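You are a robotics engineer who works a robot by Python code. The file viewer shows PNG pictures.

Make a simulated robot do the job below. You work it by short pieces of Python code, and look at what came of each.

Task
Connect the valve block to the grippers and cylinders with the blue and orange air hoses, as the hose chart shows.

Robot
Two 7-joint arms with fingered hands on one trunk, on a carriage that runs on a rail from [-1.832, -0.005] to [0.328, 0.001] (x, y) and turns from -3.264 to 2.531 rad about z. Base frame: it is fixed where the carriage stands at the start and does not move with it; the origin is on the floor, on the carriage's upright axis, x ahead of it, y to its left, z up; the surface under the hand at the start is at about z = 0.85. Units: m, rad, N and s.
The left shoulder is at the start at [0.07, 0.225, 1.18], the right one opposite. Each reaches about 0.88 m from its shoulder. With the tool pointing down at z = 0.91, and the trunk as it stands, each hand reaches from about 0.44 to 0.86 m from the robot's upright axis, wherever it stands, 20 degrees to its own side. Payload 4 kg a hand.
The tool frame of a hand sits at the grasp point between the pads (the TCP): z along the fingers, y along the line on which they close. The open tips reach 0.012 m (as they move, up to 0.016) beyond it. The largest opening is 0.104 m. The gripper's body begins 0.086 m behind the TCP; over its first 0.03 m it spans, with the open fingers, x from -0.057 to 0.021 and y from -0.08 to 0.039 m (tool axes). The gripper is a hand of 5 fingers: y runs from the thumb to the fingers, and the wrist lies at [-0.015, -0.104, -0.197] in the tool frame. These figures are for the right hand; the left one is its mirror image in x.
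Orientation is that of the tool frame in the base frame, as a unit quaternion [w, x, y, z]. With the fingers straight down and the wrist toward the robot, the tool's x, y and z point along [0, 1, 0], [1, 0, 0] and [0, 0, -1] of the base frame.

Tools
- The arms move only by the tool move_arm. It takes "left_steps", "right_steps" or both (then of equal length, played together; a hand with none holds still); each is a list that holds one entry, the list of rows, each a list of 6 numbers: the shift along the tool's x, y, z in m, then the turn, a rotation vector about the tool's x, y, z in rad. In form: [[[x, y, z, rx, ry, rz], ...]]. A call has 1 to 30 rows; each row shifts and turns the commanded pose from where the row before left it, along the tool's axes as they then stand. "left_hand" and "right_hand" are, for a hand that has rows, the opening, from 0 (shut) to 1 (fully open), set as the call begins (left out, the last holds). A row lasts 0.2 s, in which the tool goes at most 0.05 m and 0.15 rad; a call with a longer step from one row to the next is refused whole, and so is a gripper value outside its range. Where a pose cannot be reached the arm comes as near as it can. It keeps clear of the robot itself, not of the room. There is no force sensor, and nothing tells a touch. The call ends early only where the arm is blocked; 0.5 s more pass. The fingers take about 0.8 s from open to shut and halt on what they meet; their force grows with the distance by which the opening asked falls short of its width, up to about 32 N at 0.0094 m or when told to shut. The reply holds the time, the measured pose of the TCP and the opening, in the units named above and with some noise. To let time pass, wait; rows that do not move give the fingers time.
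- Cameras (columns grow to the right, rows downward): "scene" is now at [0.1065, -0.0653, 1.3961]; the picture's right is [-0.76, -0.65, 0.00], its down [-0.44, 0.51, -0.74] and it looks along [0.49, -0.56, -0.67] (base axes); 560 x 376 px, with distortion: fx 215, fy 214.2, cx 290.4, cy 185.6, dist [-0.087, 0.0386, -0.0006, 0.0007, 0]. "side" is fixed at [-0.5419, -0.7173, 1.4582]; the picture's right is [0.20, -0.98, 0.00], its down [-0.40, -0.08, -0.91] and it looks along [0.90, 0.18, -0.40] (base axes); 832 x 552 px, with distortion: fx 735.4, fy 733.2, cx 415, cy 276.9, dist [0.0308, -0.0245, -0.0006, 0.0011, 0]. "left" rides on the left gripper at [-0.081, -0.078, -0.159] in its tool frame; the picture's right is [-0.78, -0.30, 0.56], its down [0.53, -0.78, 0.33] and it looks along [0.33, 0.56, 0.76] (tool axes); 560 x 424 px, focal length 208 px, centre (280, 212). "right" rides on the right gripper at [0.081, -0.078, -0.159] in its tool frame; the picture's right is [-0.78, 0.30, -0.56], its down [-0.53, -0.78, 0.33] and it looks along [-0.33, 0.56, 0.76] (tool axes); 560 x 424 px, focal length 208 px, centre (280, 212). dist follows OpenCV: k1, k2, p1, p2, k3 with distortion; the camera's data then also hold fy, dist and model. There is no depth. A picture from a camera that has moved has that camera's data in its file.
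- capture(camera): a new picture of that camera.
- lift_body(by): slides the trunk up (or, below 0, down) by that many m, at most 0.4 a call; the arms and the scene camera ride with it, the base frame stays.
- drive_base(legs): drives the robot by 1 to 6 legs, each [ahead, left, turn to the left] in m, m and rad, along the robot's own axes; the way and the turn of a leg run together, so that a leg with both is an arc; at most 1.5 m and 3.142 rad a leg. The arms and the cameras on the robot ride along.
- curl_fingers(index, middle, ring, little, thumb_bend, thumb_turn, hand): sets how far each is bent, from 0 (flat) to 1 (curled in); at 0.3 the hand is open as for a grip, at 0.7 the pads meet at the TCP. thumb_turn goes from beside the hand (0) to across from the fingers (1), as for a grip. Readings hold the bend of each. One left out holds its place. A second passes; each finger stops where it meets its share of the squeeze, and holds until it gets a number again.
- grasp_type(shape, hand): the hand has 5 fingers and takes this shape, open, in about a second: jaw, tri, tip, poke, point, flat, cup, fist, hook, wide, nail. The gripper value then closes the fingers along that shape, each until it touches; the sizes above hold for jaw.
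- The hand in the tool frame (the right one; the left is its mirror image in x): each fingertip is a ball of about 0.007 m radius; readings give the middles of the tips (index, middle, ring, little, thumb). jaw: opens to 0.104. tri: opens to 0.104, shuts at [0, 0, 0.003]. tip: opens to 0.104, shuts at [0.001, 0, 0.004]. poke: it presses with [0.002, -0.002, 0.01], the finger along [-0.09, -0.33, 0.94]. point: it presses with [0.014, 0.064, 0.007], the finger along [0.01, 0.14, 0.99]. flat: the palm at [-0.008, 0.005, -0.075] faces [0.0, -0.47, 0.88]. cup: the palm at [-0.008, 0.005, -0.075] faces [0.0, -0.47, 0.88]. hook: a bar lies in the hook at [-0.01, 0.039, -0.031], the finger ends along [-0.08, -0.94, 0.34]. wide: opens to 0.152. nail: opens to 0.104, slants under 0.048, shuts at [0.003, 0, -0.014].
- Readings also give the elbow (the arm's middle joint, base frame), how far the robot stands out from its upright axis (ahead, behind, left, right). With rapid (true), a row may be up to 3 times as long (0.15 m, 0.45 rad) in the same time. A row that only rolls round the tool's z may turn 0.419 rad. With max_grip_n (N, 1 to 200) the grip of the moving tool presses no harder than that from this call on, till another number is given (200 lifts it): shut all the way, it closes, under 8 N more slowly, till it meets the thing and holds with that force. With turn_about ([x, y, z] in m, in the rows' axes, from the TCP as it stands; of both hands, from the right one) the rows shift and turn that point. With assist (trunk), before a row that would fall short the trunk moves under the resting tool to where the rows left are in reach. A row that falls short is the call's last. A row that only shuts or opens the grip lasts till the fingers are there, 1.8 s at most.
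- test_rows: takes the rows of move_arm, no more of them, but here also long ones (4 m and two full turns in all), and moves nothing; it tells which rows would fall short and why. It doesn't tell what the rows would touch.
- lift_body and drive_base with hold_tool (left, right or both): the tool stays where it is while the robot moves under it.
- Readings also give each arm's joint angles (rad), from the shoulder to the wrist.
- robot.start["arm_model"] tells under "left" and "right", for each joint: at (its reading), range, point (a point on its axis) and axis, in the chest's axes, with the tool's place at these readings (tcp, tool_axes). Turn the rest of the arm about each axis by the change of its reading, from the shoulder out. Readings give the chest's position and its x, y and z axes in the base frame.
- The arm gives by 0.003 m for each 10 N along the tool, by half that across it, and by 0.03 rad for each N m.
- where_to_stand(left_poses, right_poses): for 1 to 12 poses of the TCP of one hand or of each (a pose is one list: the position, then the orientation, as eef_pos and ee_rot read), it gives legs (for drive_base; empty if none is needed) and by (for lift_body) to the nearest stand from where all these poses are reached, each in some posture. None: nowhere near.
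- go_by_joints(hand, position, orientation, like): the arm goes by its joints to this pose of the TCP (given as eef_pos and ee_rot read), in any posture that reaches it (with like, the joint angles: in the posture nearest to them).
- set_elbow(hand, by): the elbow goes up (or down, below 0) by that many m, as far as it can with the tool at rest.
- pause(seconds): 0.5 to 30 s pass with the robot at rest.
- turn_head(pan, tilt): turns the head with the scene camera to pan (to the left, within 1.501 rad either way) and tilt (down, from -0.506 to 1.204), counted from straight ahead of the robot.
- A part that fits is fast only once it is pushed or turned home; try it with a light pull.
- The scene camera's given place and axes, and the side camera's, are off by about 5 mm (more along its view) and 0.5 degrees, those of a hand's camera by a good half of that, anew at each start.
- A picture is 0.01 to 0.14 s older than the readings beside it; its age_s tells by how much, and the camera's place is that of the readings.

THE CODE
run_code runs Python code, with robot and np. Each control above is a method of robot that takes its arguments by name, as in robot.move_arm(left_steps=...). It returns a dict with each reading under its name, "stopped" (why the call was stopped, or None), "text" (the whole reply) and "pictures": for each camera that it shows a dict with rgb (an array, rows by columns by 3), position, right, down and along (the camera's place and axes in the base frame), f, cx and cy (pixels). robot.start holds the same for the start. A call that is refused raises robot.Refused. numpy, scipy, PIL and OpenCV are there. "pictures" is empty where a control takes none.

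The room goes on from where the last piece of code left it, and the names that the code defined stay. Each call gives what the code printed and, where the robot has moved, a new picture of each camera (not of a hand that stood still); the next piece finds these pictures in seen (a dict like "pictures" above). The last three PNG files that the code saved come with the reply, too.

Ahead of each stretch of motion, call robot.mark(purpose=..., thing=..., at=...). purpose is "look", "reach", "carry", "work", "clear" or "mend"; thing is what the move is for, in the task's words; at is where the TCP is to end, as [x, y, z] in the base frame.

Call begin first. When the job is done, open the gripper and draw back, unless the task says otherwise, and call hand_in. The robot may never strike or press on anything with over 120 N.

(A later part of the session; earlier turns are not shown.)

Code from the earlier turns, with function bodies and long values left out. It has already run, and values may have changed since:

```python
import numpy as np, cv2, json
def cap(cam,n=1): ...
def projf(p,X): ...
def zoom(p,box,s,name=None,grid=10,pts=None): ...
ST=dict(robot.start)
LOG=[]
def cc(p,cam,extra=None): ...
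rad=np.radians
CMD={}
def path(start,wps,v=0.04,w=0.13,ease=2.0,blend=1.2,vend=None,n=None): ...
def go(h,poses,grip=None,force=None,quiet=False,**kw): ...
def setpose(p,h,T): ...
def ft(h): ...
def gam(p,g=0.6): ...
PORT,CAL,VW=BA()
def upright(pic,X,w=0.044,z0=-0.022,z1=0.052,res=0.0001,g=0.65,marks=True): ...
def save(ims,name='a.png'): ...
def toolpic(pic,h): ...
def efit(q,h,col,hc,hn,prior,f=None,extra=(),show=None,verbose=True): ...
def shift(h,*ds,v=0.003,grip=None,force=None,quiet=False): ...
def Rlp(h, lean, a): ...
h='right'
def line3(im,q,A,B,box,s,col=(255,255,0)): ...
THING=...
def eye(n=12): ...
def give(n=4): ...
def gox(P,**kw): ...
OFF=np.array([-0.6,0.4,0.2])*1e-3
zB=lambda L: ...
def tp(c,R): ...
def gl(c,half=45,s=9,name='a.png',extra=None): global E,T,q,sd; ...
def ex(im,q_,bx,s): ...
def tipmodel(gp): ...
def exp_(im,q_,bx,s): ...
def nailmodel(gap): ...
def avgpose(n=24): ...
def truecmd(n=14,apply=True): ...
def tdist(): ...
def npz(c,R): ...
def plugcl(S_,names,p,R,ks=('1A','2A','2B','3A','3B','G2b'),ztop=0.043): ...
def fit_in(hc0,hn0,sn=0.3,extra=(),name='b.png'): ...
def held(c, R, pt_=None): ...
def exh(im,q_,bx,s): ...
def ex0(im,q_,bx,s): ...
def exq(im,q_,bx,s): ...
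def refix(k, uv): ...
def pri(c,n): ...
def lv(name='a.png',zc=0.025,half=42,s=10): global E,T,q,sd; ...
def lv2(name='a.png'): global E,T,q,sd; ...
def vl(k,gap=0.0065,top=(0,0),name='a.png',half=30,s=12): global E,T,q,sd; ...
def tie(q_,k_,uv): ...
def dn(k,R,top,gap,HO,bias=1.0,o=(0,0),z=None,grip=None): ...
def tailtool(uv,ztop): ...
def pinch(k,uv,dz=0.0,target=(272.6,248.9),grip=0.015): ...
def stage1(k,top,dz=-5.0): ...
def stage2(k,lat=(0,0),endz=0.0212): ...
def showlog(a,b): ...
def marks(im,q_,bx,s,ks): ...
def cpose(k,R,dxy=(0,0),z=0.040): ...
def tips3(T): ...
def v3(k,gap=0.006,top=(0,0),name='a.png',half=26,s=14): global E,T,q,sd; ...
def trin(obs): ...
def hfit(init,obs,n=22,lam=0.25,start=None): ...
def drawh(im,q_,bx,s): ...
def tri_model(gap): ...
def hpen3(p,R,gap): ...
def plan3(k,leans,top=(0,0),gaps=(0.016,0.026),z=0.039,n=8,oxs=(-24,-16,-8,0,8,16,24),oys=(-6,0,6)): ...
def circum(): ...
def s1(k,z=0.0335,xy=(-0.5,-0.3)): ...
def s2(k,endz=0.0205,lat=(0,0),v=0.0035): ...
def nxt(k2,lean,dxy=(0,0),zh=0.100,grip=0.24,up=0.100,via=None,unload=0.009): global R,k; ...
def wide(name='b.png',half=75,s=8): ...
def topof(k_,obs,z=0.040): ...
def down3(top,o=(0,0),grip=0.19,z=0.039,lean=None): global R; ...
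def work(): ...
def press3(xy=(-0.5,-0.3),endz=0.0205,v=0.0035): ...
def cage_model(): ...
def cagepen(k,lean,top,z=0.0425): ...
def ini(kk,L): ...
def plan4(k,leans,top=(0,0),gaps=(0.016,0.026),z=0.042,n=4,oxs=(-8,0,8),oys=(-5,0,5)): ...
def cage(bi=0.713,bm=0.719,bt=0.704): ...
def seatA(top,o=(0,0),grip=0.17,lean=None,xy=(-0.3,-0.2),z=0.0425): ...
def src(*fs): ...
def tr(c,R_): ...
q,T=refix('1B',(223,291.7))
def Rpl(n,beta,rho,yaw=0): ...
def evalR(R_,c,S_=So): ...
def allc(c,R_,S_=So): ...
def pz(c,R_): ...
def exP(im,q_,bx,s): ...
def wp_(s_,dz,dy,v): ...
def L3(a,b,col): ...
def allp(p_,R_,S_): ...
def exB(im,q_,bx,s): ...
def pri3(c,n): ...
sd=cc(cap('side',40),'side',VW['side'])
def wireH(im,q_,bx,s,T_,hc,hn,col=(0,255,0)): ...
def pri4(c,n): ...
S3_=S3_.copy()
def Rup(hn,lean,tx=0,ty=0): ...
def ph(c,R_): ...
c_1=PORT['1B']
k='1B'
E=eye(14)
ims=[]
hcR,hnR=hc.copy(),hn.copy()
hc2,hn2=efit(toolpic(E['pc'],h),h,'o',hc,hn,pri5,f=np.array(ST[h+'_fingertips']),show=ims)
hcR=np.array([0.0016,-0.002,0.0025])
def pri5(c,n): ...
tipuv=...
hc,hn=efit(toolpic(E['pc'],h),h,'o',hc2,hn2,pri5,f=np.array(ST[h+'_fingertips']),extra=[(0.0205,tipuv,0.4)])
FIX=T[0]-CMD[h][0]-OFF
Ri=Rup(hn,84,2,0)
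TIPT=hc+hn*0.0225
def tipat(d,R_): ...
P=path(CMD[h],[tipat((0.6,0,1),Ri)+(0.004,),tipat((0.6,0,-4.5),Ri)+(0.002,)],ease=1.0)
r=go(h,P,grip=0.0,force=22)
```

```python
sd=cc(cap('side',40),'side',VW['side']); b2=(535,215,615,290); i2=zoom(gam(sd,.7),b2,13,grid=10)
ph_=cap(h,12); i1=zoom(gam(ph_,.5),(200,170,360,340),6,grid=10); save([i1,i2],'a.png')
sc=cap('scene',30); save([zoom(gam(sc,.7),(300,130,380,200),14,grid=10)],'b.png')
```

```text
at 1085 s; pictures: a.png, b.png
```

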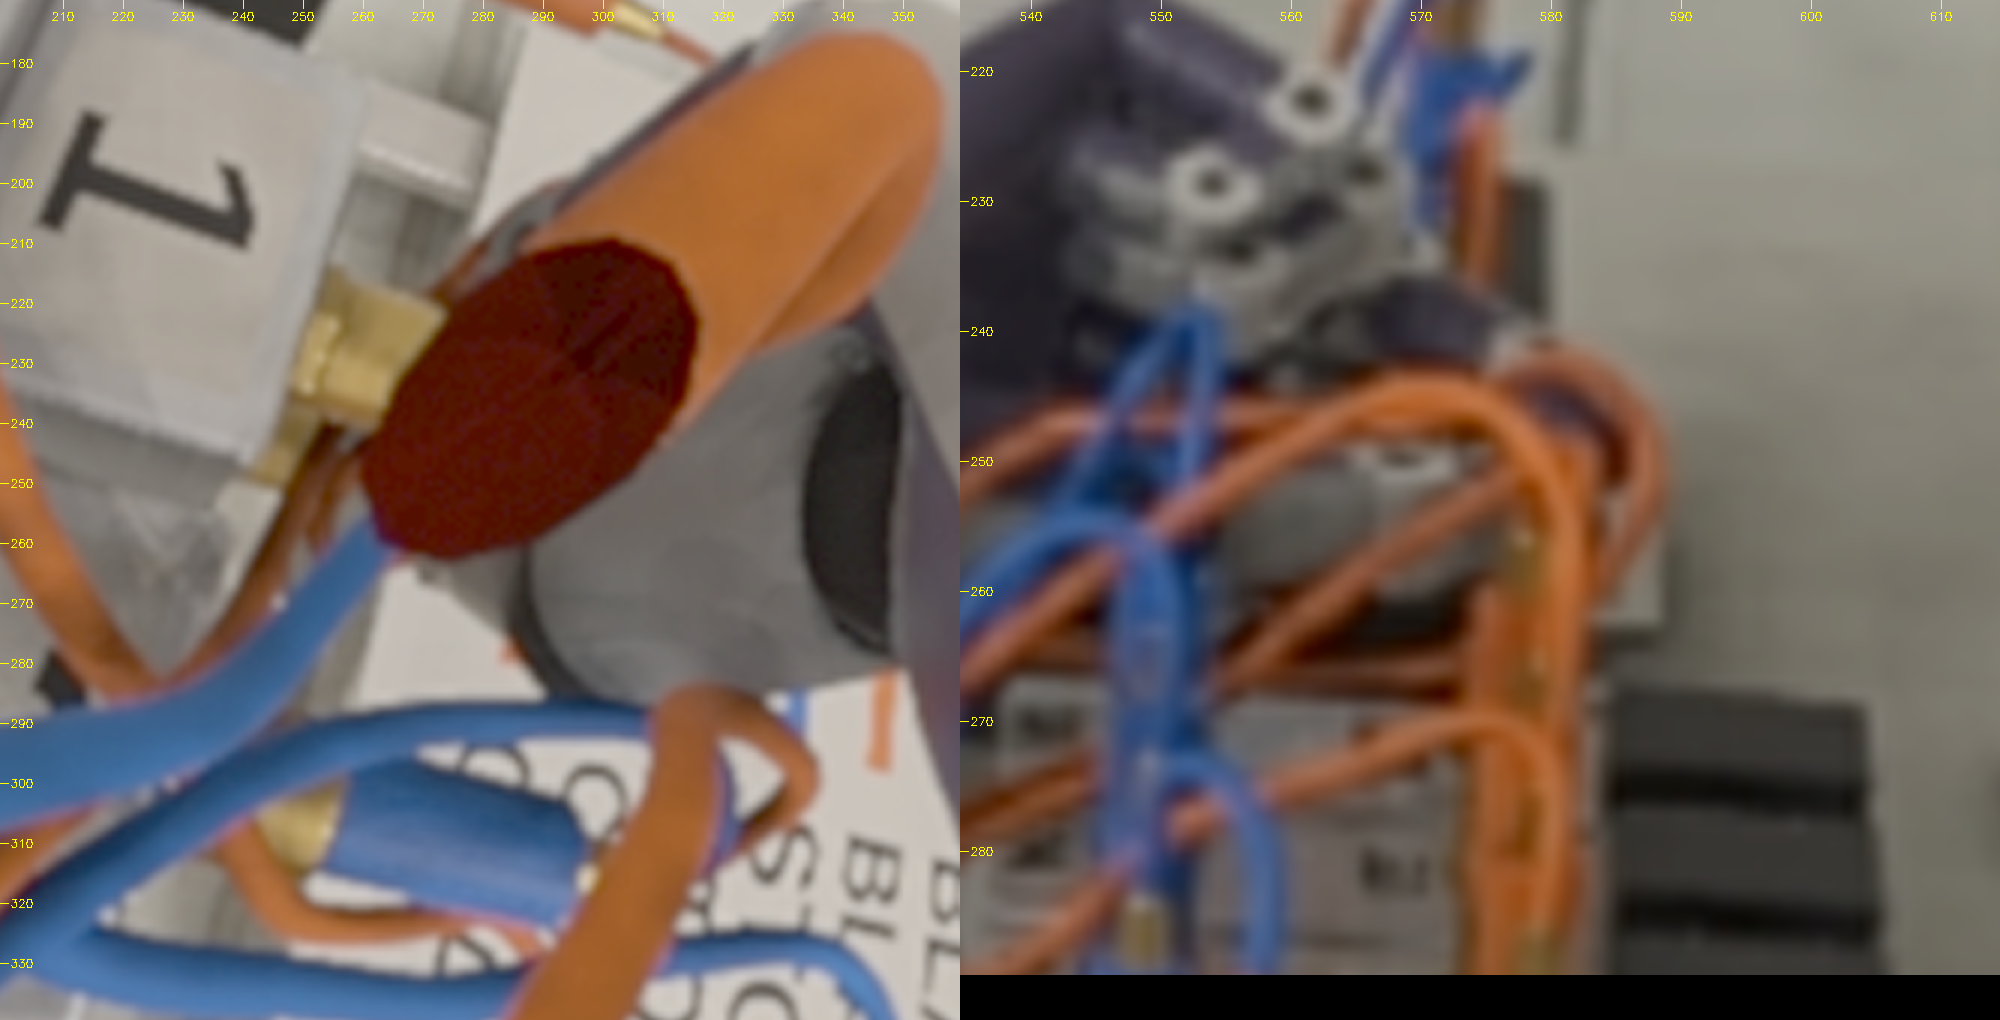

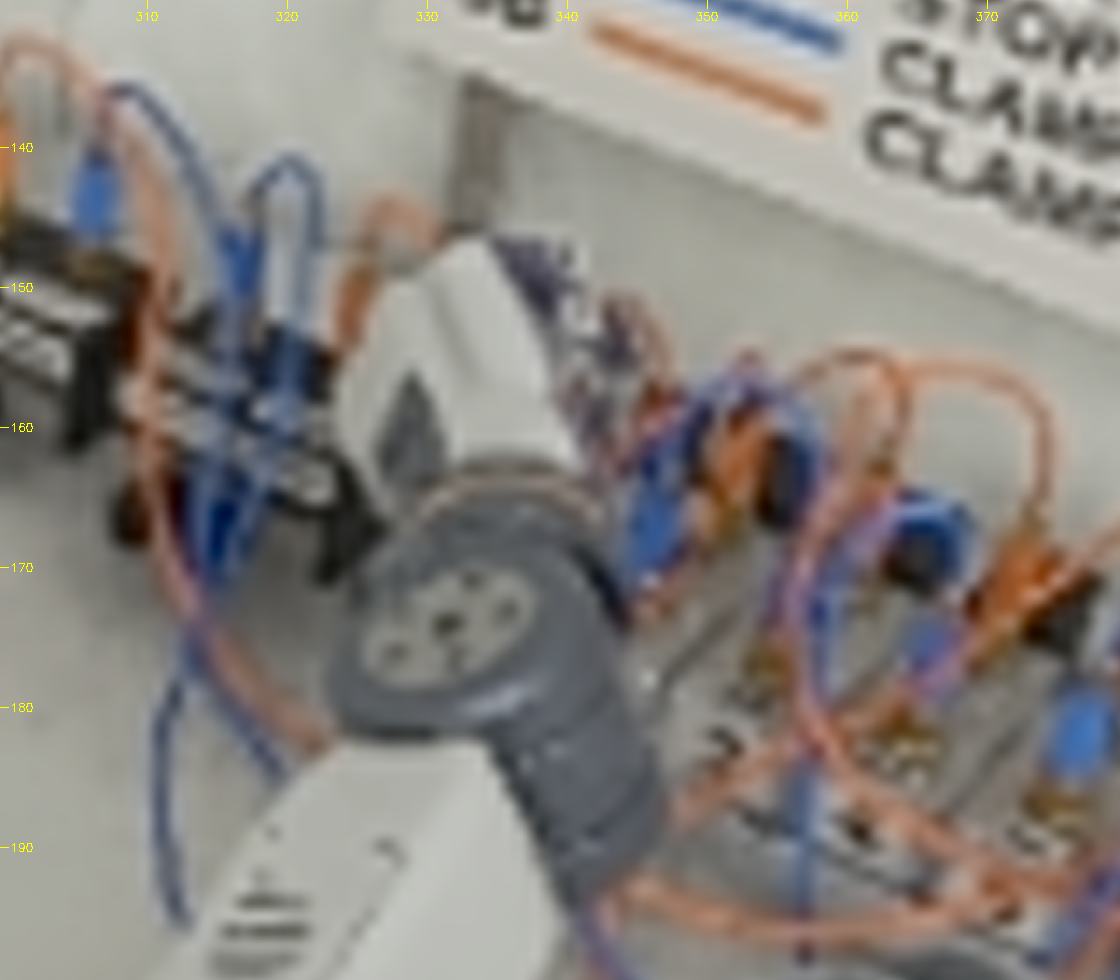

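```python
robot.mark(purpose='mend',thing=THING['1B']+': slipped into the hand',at=[float(x) for x in CMD[h][0]+[0,0,0.013]])
r=shift(h,(0,0,13),v=0.004,quiet=True); ft(h)
def look2(name='a.png',c=None):
    global E,q,T,sd
    E=eye(16); T=(CMD[h][0]+OFF+give(0)[0]*0.6e-3,CMD[h][1]); q=cc(setpose(E['pc'],h,T),h); sd=cc(cap('side',40),'side',VW['side'])
    i1=upright(q,PORT[k],w=0.080,z0=-0.024,z1=0.076,res=0.00011,g=0.5); b2=(545,215,605,280); i2=zoom(gam(sd,.7),b2,14,grid=10); line3(i2,sd,PORT[k],PORT[k]+[0,0,0.06],b2,14,(0,255,0)); save([i1,i2],name)
look2()
```

```text
tips idx [9.4 0.6 4.1] mid [-7.6  5.5  2.9] thumb [-0.3 -3.4  1. ] bend [0.71, 0.71, 1.0, 1.0, 0.72, 1.0]
at 1087 s; pictures: scene, right, side, a.png
```

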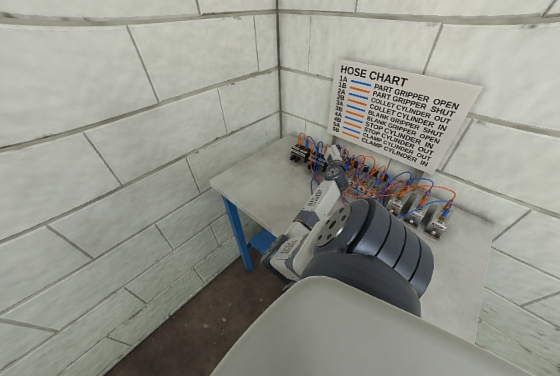

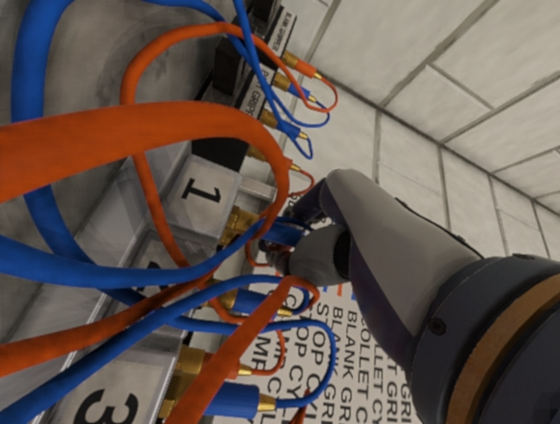

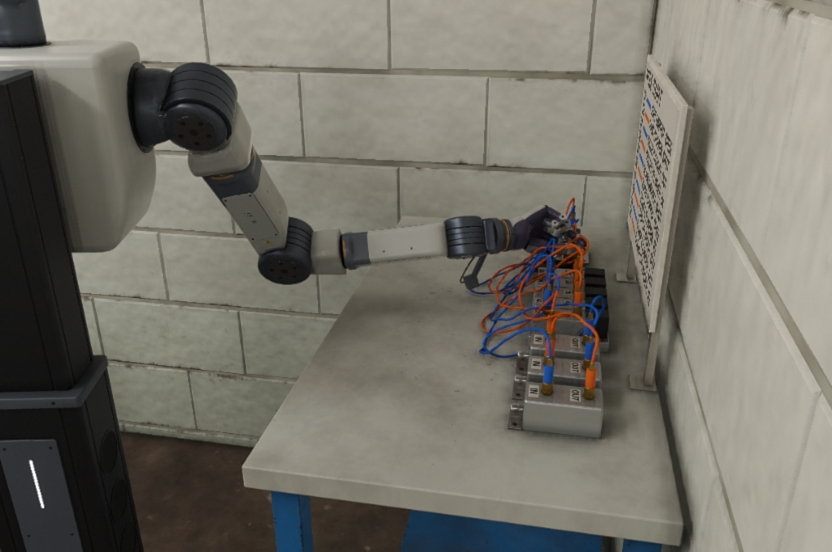

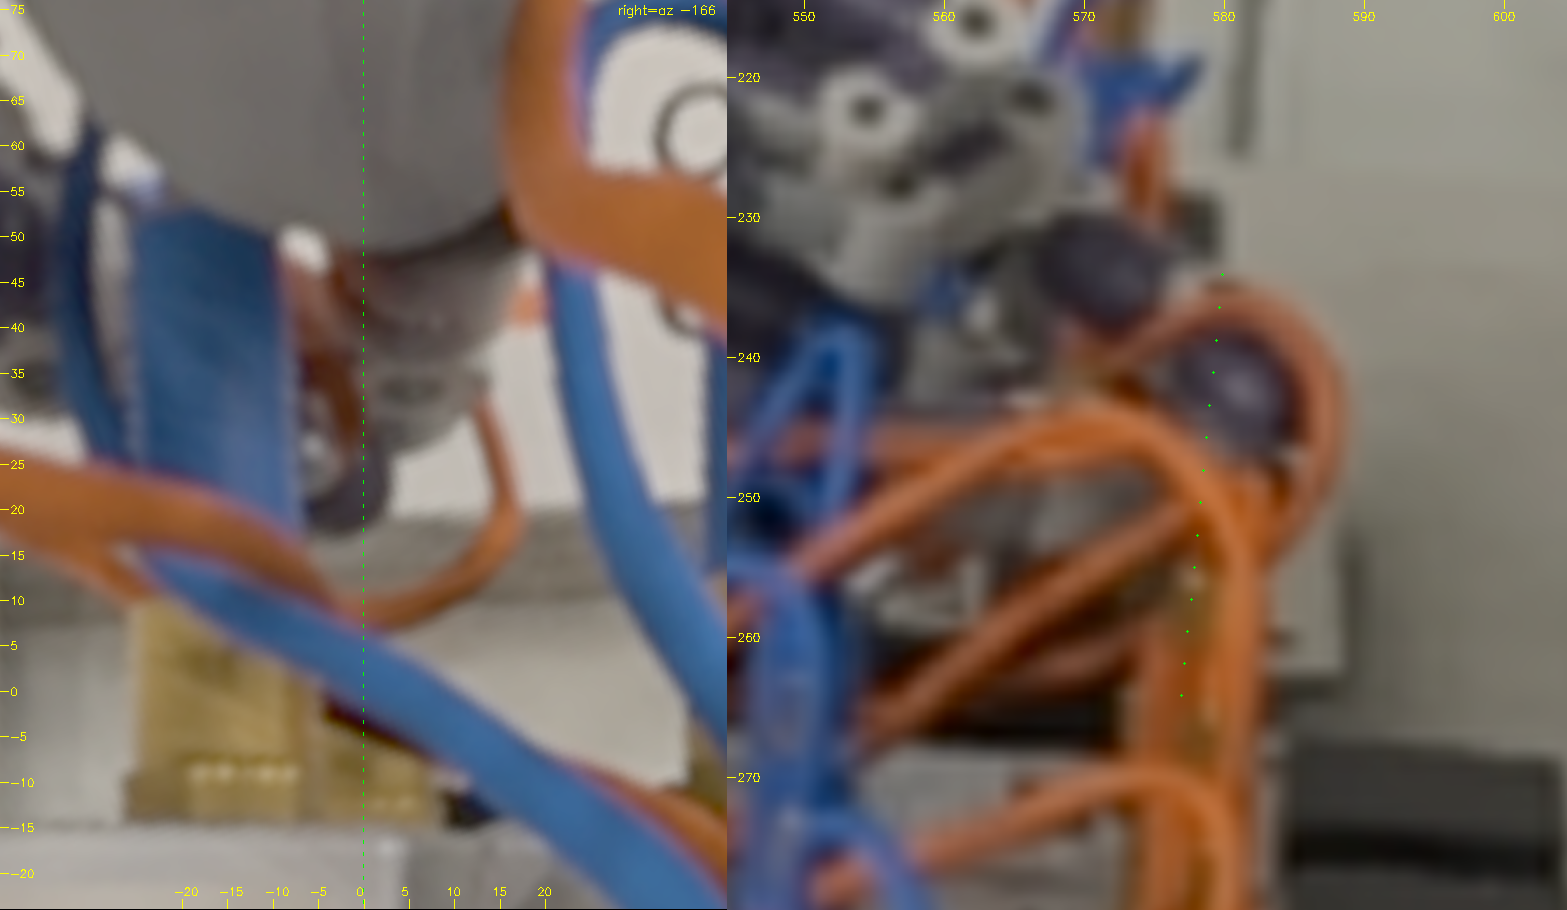

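```python
def upuv(q_,a,z): 
    d=PORT[k]-q_['position']; az=np.arctan2(d[1],d[0])-np.pi/2; return projf(q_,PORT[k]+np.array([np.cos(az),np.sin(az),0])*a*1e-3+[0,0,z*1e-3])[0]
for nm,(a,z),uv in (('nip',(-5,25),(556,257)),('tail',(-2,46),(571,241))):
    X_,r_=trin([(q,upuv(q,a,z)),(sd,uv)]); print(nm,((X_-PORT[k])*1e3).round(1),r_,'tool',(T[1].T@(X_-T[0])*1e3).round(1))
f_=np.array(ST[h+'_fingertips']); print(((f_@T[1].T+T[0]-PORT[k])*1e3).round(0))
i1=zoom(gam(q,.42),(240,215,310,285),14,grid=10); i2=zoom(gam(sd,.55),(548,228,592,272),22,grid=5); save([i1,i2],'a.png')
```

```text
nip [-6.2 39.4 14.3] [[-0.6, 0.1], [-0.1, -0.2]] tool [ 24.  -15.8 -34.1]
tail [-0.6 13.7 43.2] [[2.7, -0.4], [0.4, 1.2]] tool [ -7.5  -2.6 -15.1]
[[ 3. -3. 24.]
 [ 6. -5. 41.]
 [ 0. 61. 70.]
 [-1. 63. 83.]
 [-2. -1. 33.]]
at 1087 s; pictures: a.png
```

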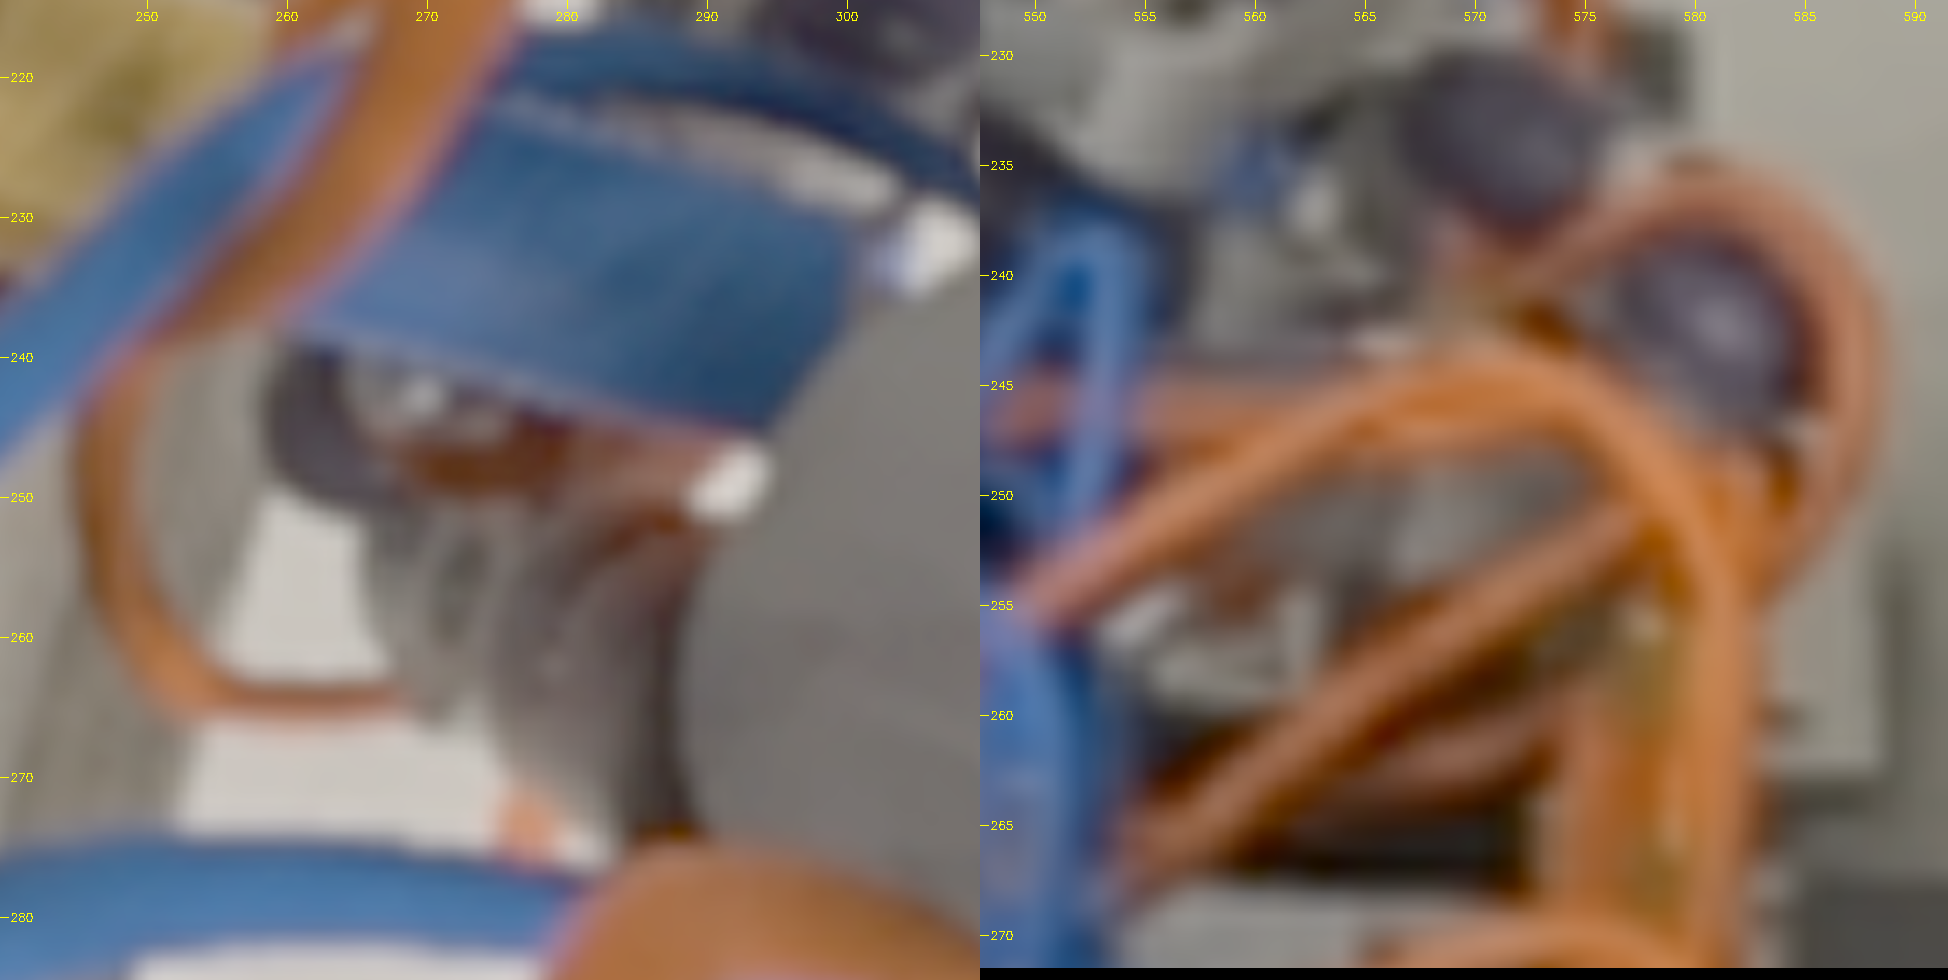

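```python
S0_,names=tri_model(0.0); JT_=np.array([0,0,0.002])
def pj(d,R_): return (PORT['1B']+np.array(d)*1e-3-R_@JT_-OFF,R_)
print(((CMD[h][0]+OFF+CMD[h][1]@JT_-PORT['1B'])*1e3).round(1))
Ra=Rlp(h,84,64); Rb_=Rlp(h,82,48); Rc_=Rlp(h,80,36)
P=path(CMD[h],[pj((0,-4,44),Ra)+(0.008,),pj((-1,-32,42),Rb_)+(0.008,),pj((-3,-56,30),Rc_)+(0.008,)],ease=1.3,w=0.08)
for p_,R_ in P: print(((p_+OFF+R_@JT_-PORT['1B'])*1e3).round(0),[x for x in allp(p_+OFF,R_,S0_) if x[1] not in('plug','ends')][:3])
r=gox(P,quiet=True); R=Rc_; gl(PORT['1B']+[0,-0.03,0.01],half=45,s=10,extra=exB); ft(h)
```

```text
[ 1.1 -1.1 33.2]
[ 1. -1. 34.] [(3.7, '1A', 'thumb'), (6.1, '2A', 'thumb'), (8.4, 'G2hose', 'index')]
[ 1. -2. 37.] [(7.8, '1A', 'thumb'), (9.2, '2A', 'thumb'), (11.2, 'G2hose', 'index')]
[ 0. -3. 40.] [(12.9, '1A', 'thumb'), (14.0, '2A', 'thumb'), (14.1, 'G2hose', 'index')]
[ 0. -4. 43.] [(17.0, 'G2hose', 'index'), (18.4, '1A', 'thumb'), (19.1, '2B', 'thumb')]
[-0. -9. 44.] [(18.7, '2B', 'thumb'), (18.8, 'G2hose', 'index'), (24.1, '1A', 'thumb')]
[ -0. -17.  43.] [(17.8, '2B', 'thumb'), (20.0, 'G2hose', 'index'), (28.4, '1B', 'index')]
[ -1. -24.  43.] [(18.6, '2B', 'thumb'), (21.3, 'G2hose', 'index'), (30.3, '1B', 'index')]
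[ -1. -32.  41.] [(20.8, '2B', 'thumb'), (23.7, 'G2hose', 'index'), (33.0, '1B', 'index')]
[ -2. -39.  38.] [(22.2, '2B', 'thumb'), (26.2, 'G2hose', 'index'), (34.9, '1B', 'index')]
[ -2. -46.  35.] [(24.3, '2B', 'thumb'), (30.0, 'G2hose', 'index'), (30.2, 'chart', 'mid')]
[ -3. -53.  31.] [(22.8, 'chart', 'little'), (26.9, '2B', 'thumb'), (29.1, 'Vs', 'index')]
[ -3. -56.  30.] [(18.5, 'chart', 'little'), (27.9, 'Vs', 'index'), (28.3, '2B', 'thumb')]
 tips [[0.7569, -0.816, 0.9418], [0.7512, -0.8214, 0.9497]] give [ 0.6 -1.2 -0.4]
 tips idx [7.8 1.3 4.9] mid [-9.1  4.8  2.8] thumb [-1.9 -3.3  2.3] bend [0.71, 0.71, 1.0, 1.0, 0.71, 1.0]
at 1089 s; pictures: scene, right, side, a.png
```

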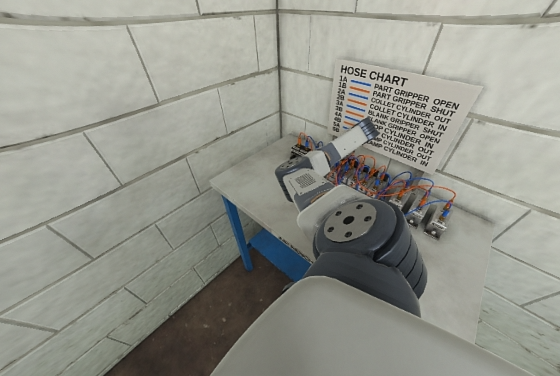

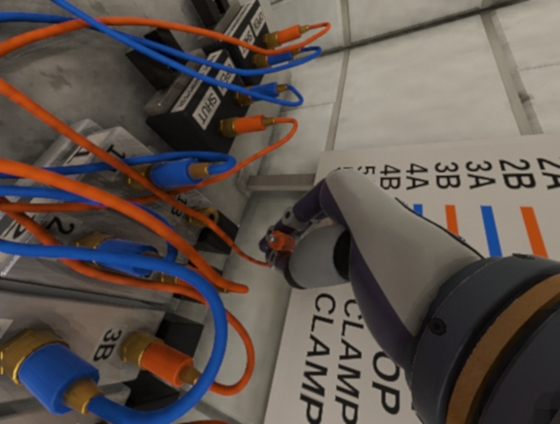

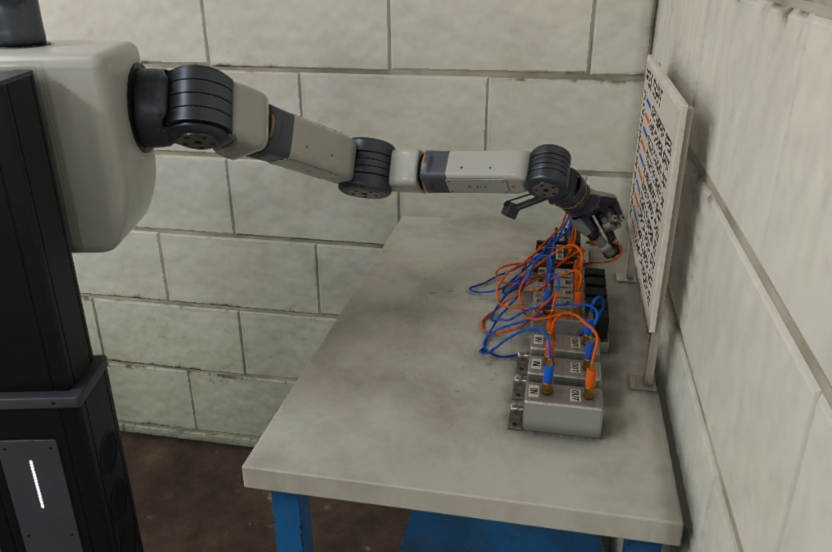

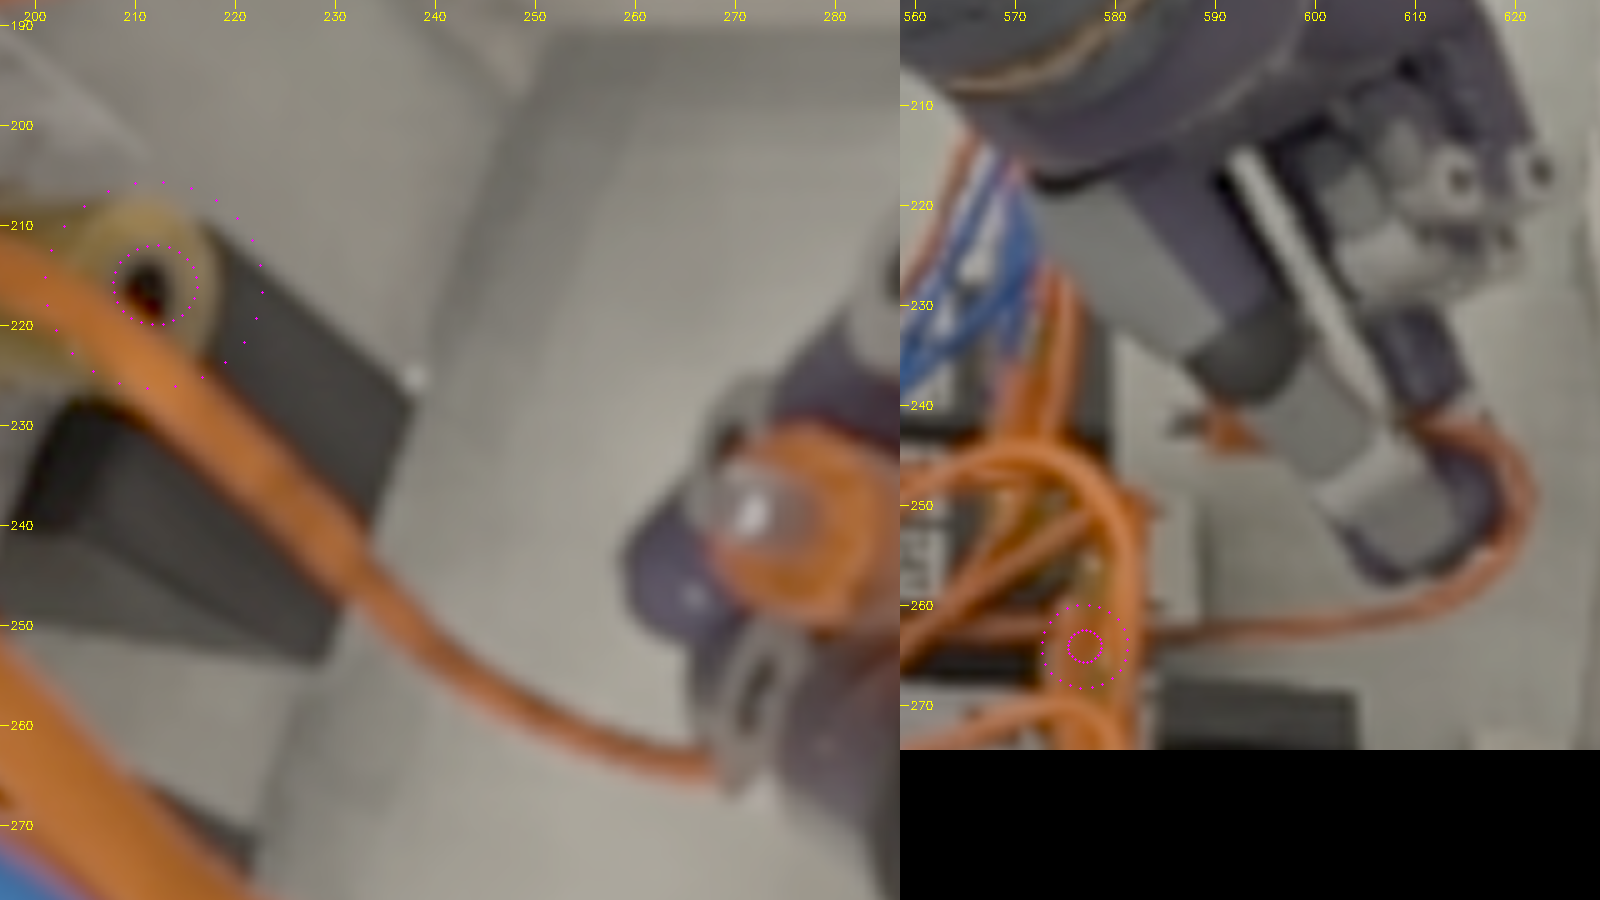

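```python
print(len(LOG),list(LOG[-1].keys()))
prev=None
for e in LOG:
    try: sh=e.get('right_shape'); gp=e.get('right_finger_gap'); f_=np.array(e['right_fingertips'])
    except Exception: continue
    if gp is None or not(0.002<gp<0.0125): prev=None; continue
    key=(sh,round(gp*1e3))
    if key!=prev: print(e.get('t'),sh,round(gp*1e3,1),(f_[0]*1e3).round(0),(f_[4]*1e3).round(0),round(float(np.linalg.norm(f_[0]-f_[4])*1e3),1),end=' | ')
    prev=key
```

```text
595 ['stopped', 'text', 't', 'left_eef_pos', 'left_ee_rot', 'left_finger_gap', 'left_shape', 'left_bend', 'left_fingertips', 'left_joint angles', 'left_elbow', 'right_eef_pos', 'right_ee_rot', 'right_finger_gap', 'right_shape', 'right_bend', 'right_fingertips', 'right_joint angles', 'right_elbow', "right joints allow a turn about the tool's z of", 'trunk travel left (down, up)', 'robot x, y, heading', 'stands out', 'chest position', 'chest axes', 'head pan, tilt', 'cmd']
18.0 tip 9.2 [2. 8. 4.] [  0. -14.   4.] 22.1 | 33.7 tip 9.9 [1. 9. 5.] [  1. -13.   3.] 22.2 | 52.7 tri 5.4 [8. 9. 3.] [ -1. -12.   3.] 22.5 | 65.4 tri 7.9 [9. 9. 4.] [  0. -13.   3.] 23.7 | 74.5 tri 5.5 [8. 9. 4.] [ -3. -12.   2.] 24.1 | 75.5 tri 5.3 [8. 9. 4.] [  0. -13.   3.] 23.5 | 78.3 tri 5.8 [9. 9. 4.] [  2. -13.   3.] 23.6 | 96.4 tri 5.5 [9. 8. 5.] [ -0. -16.   4.] 25.6 | 98.4 tri 3.1 [8. 8. 5.] [ -1. -13.   3.] 22.5 | 102.1 tri 3.9 [8. 3. 3.] [-1. -5.  1.] 12.1 | 116.5 nail 8.3 [  4.  10. -14.] [  3. -13. -16.] 23.1 | 126.1 nail 7.2 [  4.   9. -15.] [  2. -12. -16.] 21.8 | 127.0 nail 5.6 [  4.   9. -15.] [  2. -12. -17.] 21.7 | 135.0 nail 5.2 [  5.   8. -14.] [  3. -13. -14.] 21.1 | 136.4 nail 5.7 [  5.   8. -14.] [  3. -13. -14.] 21.0 | 137.3 nail 5.4 [  5.   8. -14.] [  3. -13. -14.] 21.0 | 139.0 nail 5.7 [  5.   8. -14.] [  2. -11.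 -16.] 19.1 | 139.9 nail 5.4 [  4.   8. -14.] [  3. -11. -16.] 18.9 | 148.6 nail 9.1 [  4.  10. -14.] [  3. -13. -14.] 23.2 | 149.6 nail 8.4 [  4.  10. -14.] [  3. -13. -14.] 23.2 | 154.1 nail 7.3 [  4.   9. -14.] [  3. -13. -14.] 22.5 | 160.2 nail 6.2 [  2.  10. -13.] [  2. -12. -15.] 21.5 | 173.8 nail 7.9 [  4.  10. -14.] [  3. -12. -16.] 22.4 | 174.8 nail 7.3 [  4.  10. -14.] [  3. -12. -16.] 22.4 | 181.9 nail 6.2 [  4.   9. -14.] [  2. -12. -16.] 21.3 | 431.9 nail 8.8 [  3.  10. -14.] [  3. -13. -16.] 23.1 | 433.0 nail 7.9 [  4.  10. -14.] [  3. -13. -15.] 22.6 | 440.7 nail 6.7 [  4.   8. -14.] [  3. -13. -15.] 21.2 | 449.8 nail 5.7 [ 12.   9. -12.] [  2. -12. -15.] 22.5 | 459.8 nail 6.6 [  3.  10. -14.] [  3. -13. -15.] 22.9 | 460.9 nail 6.5 [  3.  10. -14.] [  3. -13. -15.] 22.9 | 470.2 nail 4.7 [  4.   9. -12.] [  3. -13. -15.] 22.4 | 488.3 nail 10.7 [  4.  11. -16.] [  3. -13. -15.] 24.3 | 489.4 nail 8.7 [  4.   9. -14.] [  2. -13. -17.] 22.3 | 497.1 nail 8.0 [  4.   9. -14.] [  3. -13. -16.] 22.1 | 501.3 nail 7.3 [  4.   9. -14.] [  1. -11. -16.] 21.0 | 514.5 nail 9.8 [  4.  10. -14.] [  3. -13. -16.] 23.9 | 515.6 nail 8.8 [  4.  10. -14.] [  3. -13. -15.] 23.5 | 519.2 nail 8.0 [  4.  10. -14.] [  3. -13. -15.] 23.6 | 525.2 nail 6.5 [  7.  10. -14.] [ -1. -11. -15.] 22.5 | 526.1 nail 6.6 [  7.  10. -14.] [  2. -12. -16.] 22.4 | 538.5 nail 9.8 [  4.  10. -15.] [  3. -14. -15.] 24.2 | 539.6 nail 8.6 [  4.  10. -14.] [  3. -14. -15.] 23.8 | 542.5 nail 7.9 [  4.   9. -14.] [  3. -14. -15.] 23.0 | 550.0 nail 6.7 [  4.   9. -14.] [  2. -13. -15.] 21.7 | 552.8 nail 6.3 [  3.  10. -13.] [  1. -12. -14.] 22.4 | 569.1 nail 7.2 [  4.  10. -14.] [  3. -13. -15.] 22.7 | 573.9 nail 6.4 [  4.   9. -12.] [  3. -13. -15.] 21.6 | 582.0 nail 5.4 [  4.   9. -13.] [  1. -11. -15.] 20.3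 | 594.6 nail 10.6 [  4.  10. -14.] [  3. -14. -17.] 24.1 | 595.6 nail 8.3 [  4.  11. -14.] [  2. -14. -15.] 25.2 | 603.4 nail 7.0 [  4.  10. -14.] [  3. -12. -16.] 21.4 | 607.9 nail 7.6 [  2.  10. -14.] [  2. -12. -15.] 21.9 | 620.2 nail 9.9 [  4.  10. -14.] [  4. -12. -15.] 22.8 | 621.3 nail 8.0 [  4.  10. -14.] [  3. -13. -15.] 23.3 | 628.2 nail 7.2 [  4.   9. -14.] [  2. -13. -16.] 22.4 | 630.9 nail 6.1 [  9.  10. -13.] [  1. -11. -16.] 22.3 | 632.1 nail 7.3 [  4.  11. -13.] [  5. -11. -16.] 22.3 | 669.1 tip 8.3 [1. 8. 5.] [ -1. -14.   2.] 22.1 | 671.7 tip 7.3 [1. 8. 4.] [  0. -12.   2.] 20.6 | 679.2 tip 8.1 [9. 8. 5.] [  1. -12.   3.] 21.4 | 680.9 tip 4.0 [1. 9. 4.] [ -6. -10.   1.] 20.0 | 698.1 tip 5.2 [ 1. 11.  3.] [  0. -12.   3.] 23.4 | 699.8 tip 3.5 [ 1. 11.  3.] [ -5. -10.   2.] 21.8 | 700.4 tip 2.4 [ 1. 11.  5.] [-7. -8.  1.] 21.1 | 705.0 tip 9.4 [1. 9. 3.] [ -0. -12.   4.] 20.5 | 706.2 tip 6.9 [2. 6. 2.] [-2. -4.  0.] 10.8 | 741.0 tip 8.1 [2. 7. 2.] [ 1. -3.  0.] 10.7 | 743.7 tip 7.8 [ 1. 11.  4.] [  0. -13.   3.] 23.5 | 748.0 tip 2.1 [2. 7. 4.] [-1. -9.  2.] 16.2 | 748.7 tip 2.7 [1. 6. 3.] [-1. -8.  2.] 14.3 | 796.5 tip 11.9 [ 0. 12.  3.] [ -1. -12.   2.] 24.2 | 804.2 tip 7.4 [ 1. 11.  4.] [  0. -14.   4.] 25.3 | 818.0 tip 10.7 [1. 9. 3.] [ -0. -15.   3.] 23.6 | 819.6 tip 5.5 [2. 5. 3.] [ 0. -9.  2.] 13.4 | 821.1 tip 6.7 [ 2. 11.  5.] [ -0. -13.   4.] 23.7 | 823.4 tip 8.2 [ 2. 11.  5.] [ -5. -12.   3.] 24.5 | 834.5 nail 10.1 [  4.  10. -16.] [  3. -13. -16.] 23.1 | 835.8 nail 9.2 [  3.  12. -13.] [  2. -13. -16.] 25.0 | 838.5 nail 8.1 [  3.  11. -14.] [  3. -13. -14.] 23.6 | 848.0 nail 2.6 [  4.   8. -14.] [  3.  -8. -17.] 16.1 | 852.5 nail 6.9 [  2.   9. -13.] [  6. -17. -12.] 25.9 | 859.6 nail 8.2 [  3.  10. -13.] [  2. -13. -16.] 23.6 | 860.7 nail 7.0 [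  3.  10. -13.] [  3. -13. -16.] 23.9 | 864.4 nail 6.2 [  5.   9. -13.] [  2. -13. -15.] 22.2 | 869.0 nail 4.9 [  5.   8. -14.] [  2. -11. -17.] 18.9 | 876.9 nail 2.8 [  4.   8. -13.] [  0. -11. -17.] 20.2 | 878.6 nail 2.3 [  5.   8. -14.] [  1. -11. -15.] 19.7 | 910.4 fingers 2.4 [6. 8. 4.] [-1. -9.  3.] 18.4 | 911.9 fingers 3.3 [8. 8. 4.] [ -1. -10.   4.] 20.1 | 919.6 fingers 4.7 [8. 9. 4.] [ 1. -8.  2.] 18.2 | 929.5 fingers 6.3 [6. 5. 3.] [ -3. -14.   5.] 20.9 | 971.7 fingers 2.2 [6. 5. 3.] [ -1. -11.   4.] 17.5 | 988.6 fingers 2.2 [5. 5. 3.] [-2. -9. -0.] 16.1 | 1040.7 fingers 11.7 [ 6. 10.  5.] [  0. -17.   3.] 27.1 | 1064.2 tri 6.7 [8. 8. 4.] [ -1. -14.   3.] 23.6 | 1065.9 tri 6.0 [8. 8. 4.] [  0. -12.   2.] 21.9 | 1072.6 tri 9.5 [ 9. 11.  5.] [ -0. -15.   4.] 27.3 | 1073.4 tri 4.5 [10.  8.  5.] [ -1. -14.   4.] 24.0 |
at 1089 s; pictures: none, as the robot has not moved
```

```python
sd=cc(cap('side',40),'side',VW['side']); i1=zoom(gam(q,.5),(255,215,305,270),16,grid=5); i2=zoom(gam(sd,.6),(578,228,626,268),22,grid=5); save([i1,i2],'a.png')
T=(CMD[h][0]+OFF+give(0)[0]*0.5e-3,CMD[h][1]); q=cc(setpose(E['pc'],h,T),h)
Xa,r1=trin([(q,(270.8,238.7)),(sd,(585.5,242.2))]); Xb,r2=trin([(q,(277,240.2)),(sd,(589.7,242.4))]); print(Xa,r1,Xb,r2)
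```

```text
[ 0.7489 -0.7754  0.9675] [[-0.1, 0.0], [0.0, -0.0]] [ 0.7509 -0.7832  0.9677] [[-1.2, 0.1], [0.2, -0.4]]
at 1089 s; pictures: a.png
```

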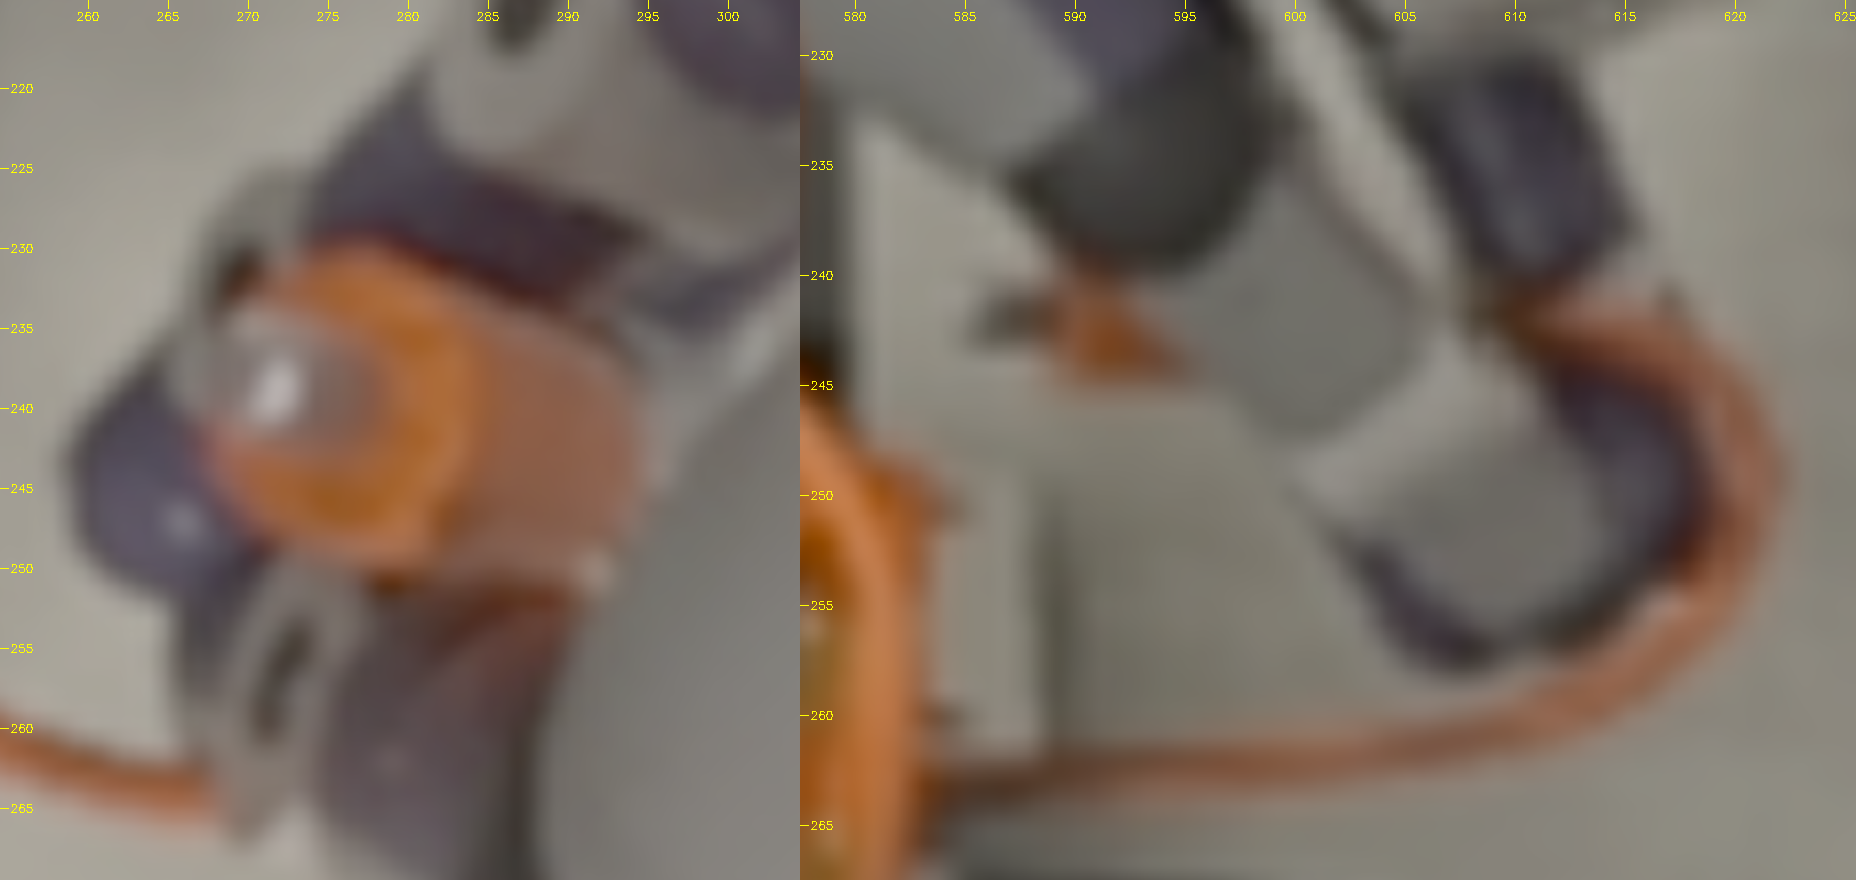

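```python
Rd=Rlp(h,82,28)
P=path(CMD[h],[pj((-3,-53,12),Rd)+(0.005,)],ease=1.2,w=0.05)
print([[x for x in allp(p_+OFF,R_,S0_) if x[1] not in('plug','ends')][:2] for p_,R_ in P[-1:]])
r=gox(P,quiet=True); R=Rd
def look3_(name='a.png',b2=(574,228,626,276),bx=(225,195,310,285)):
    global E,q,T,sd
    E=eye(14); T=(CMD[h][0]+OFF+give(0)[0]*0.5e-3,CMD[h][1]); q=cc(setpose(E['pc'],h,T),h); sd=cc(cap('side',40),'side',VW['side'])
    save([zoom(gam(q,.5),bx,10,grid=10),zoom(gam(sd,.6),b2,19,grid=5)],name)
look3_(); ft(h)
```

```text
[[(10.9, 'Vs', 'index'), (12.8, 'chart', 'little')]]
 tips idx [7.8 1.3 4.9] mid [-9.1  4.8  2.8] thumb [-1.9 -3.3  2.3] bend [0.71, 0.71, 1.0, 1.0, 0.71, 1.0]
at 1091 s; pictures: scene, right, side, a.png
```

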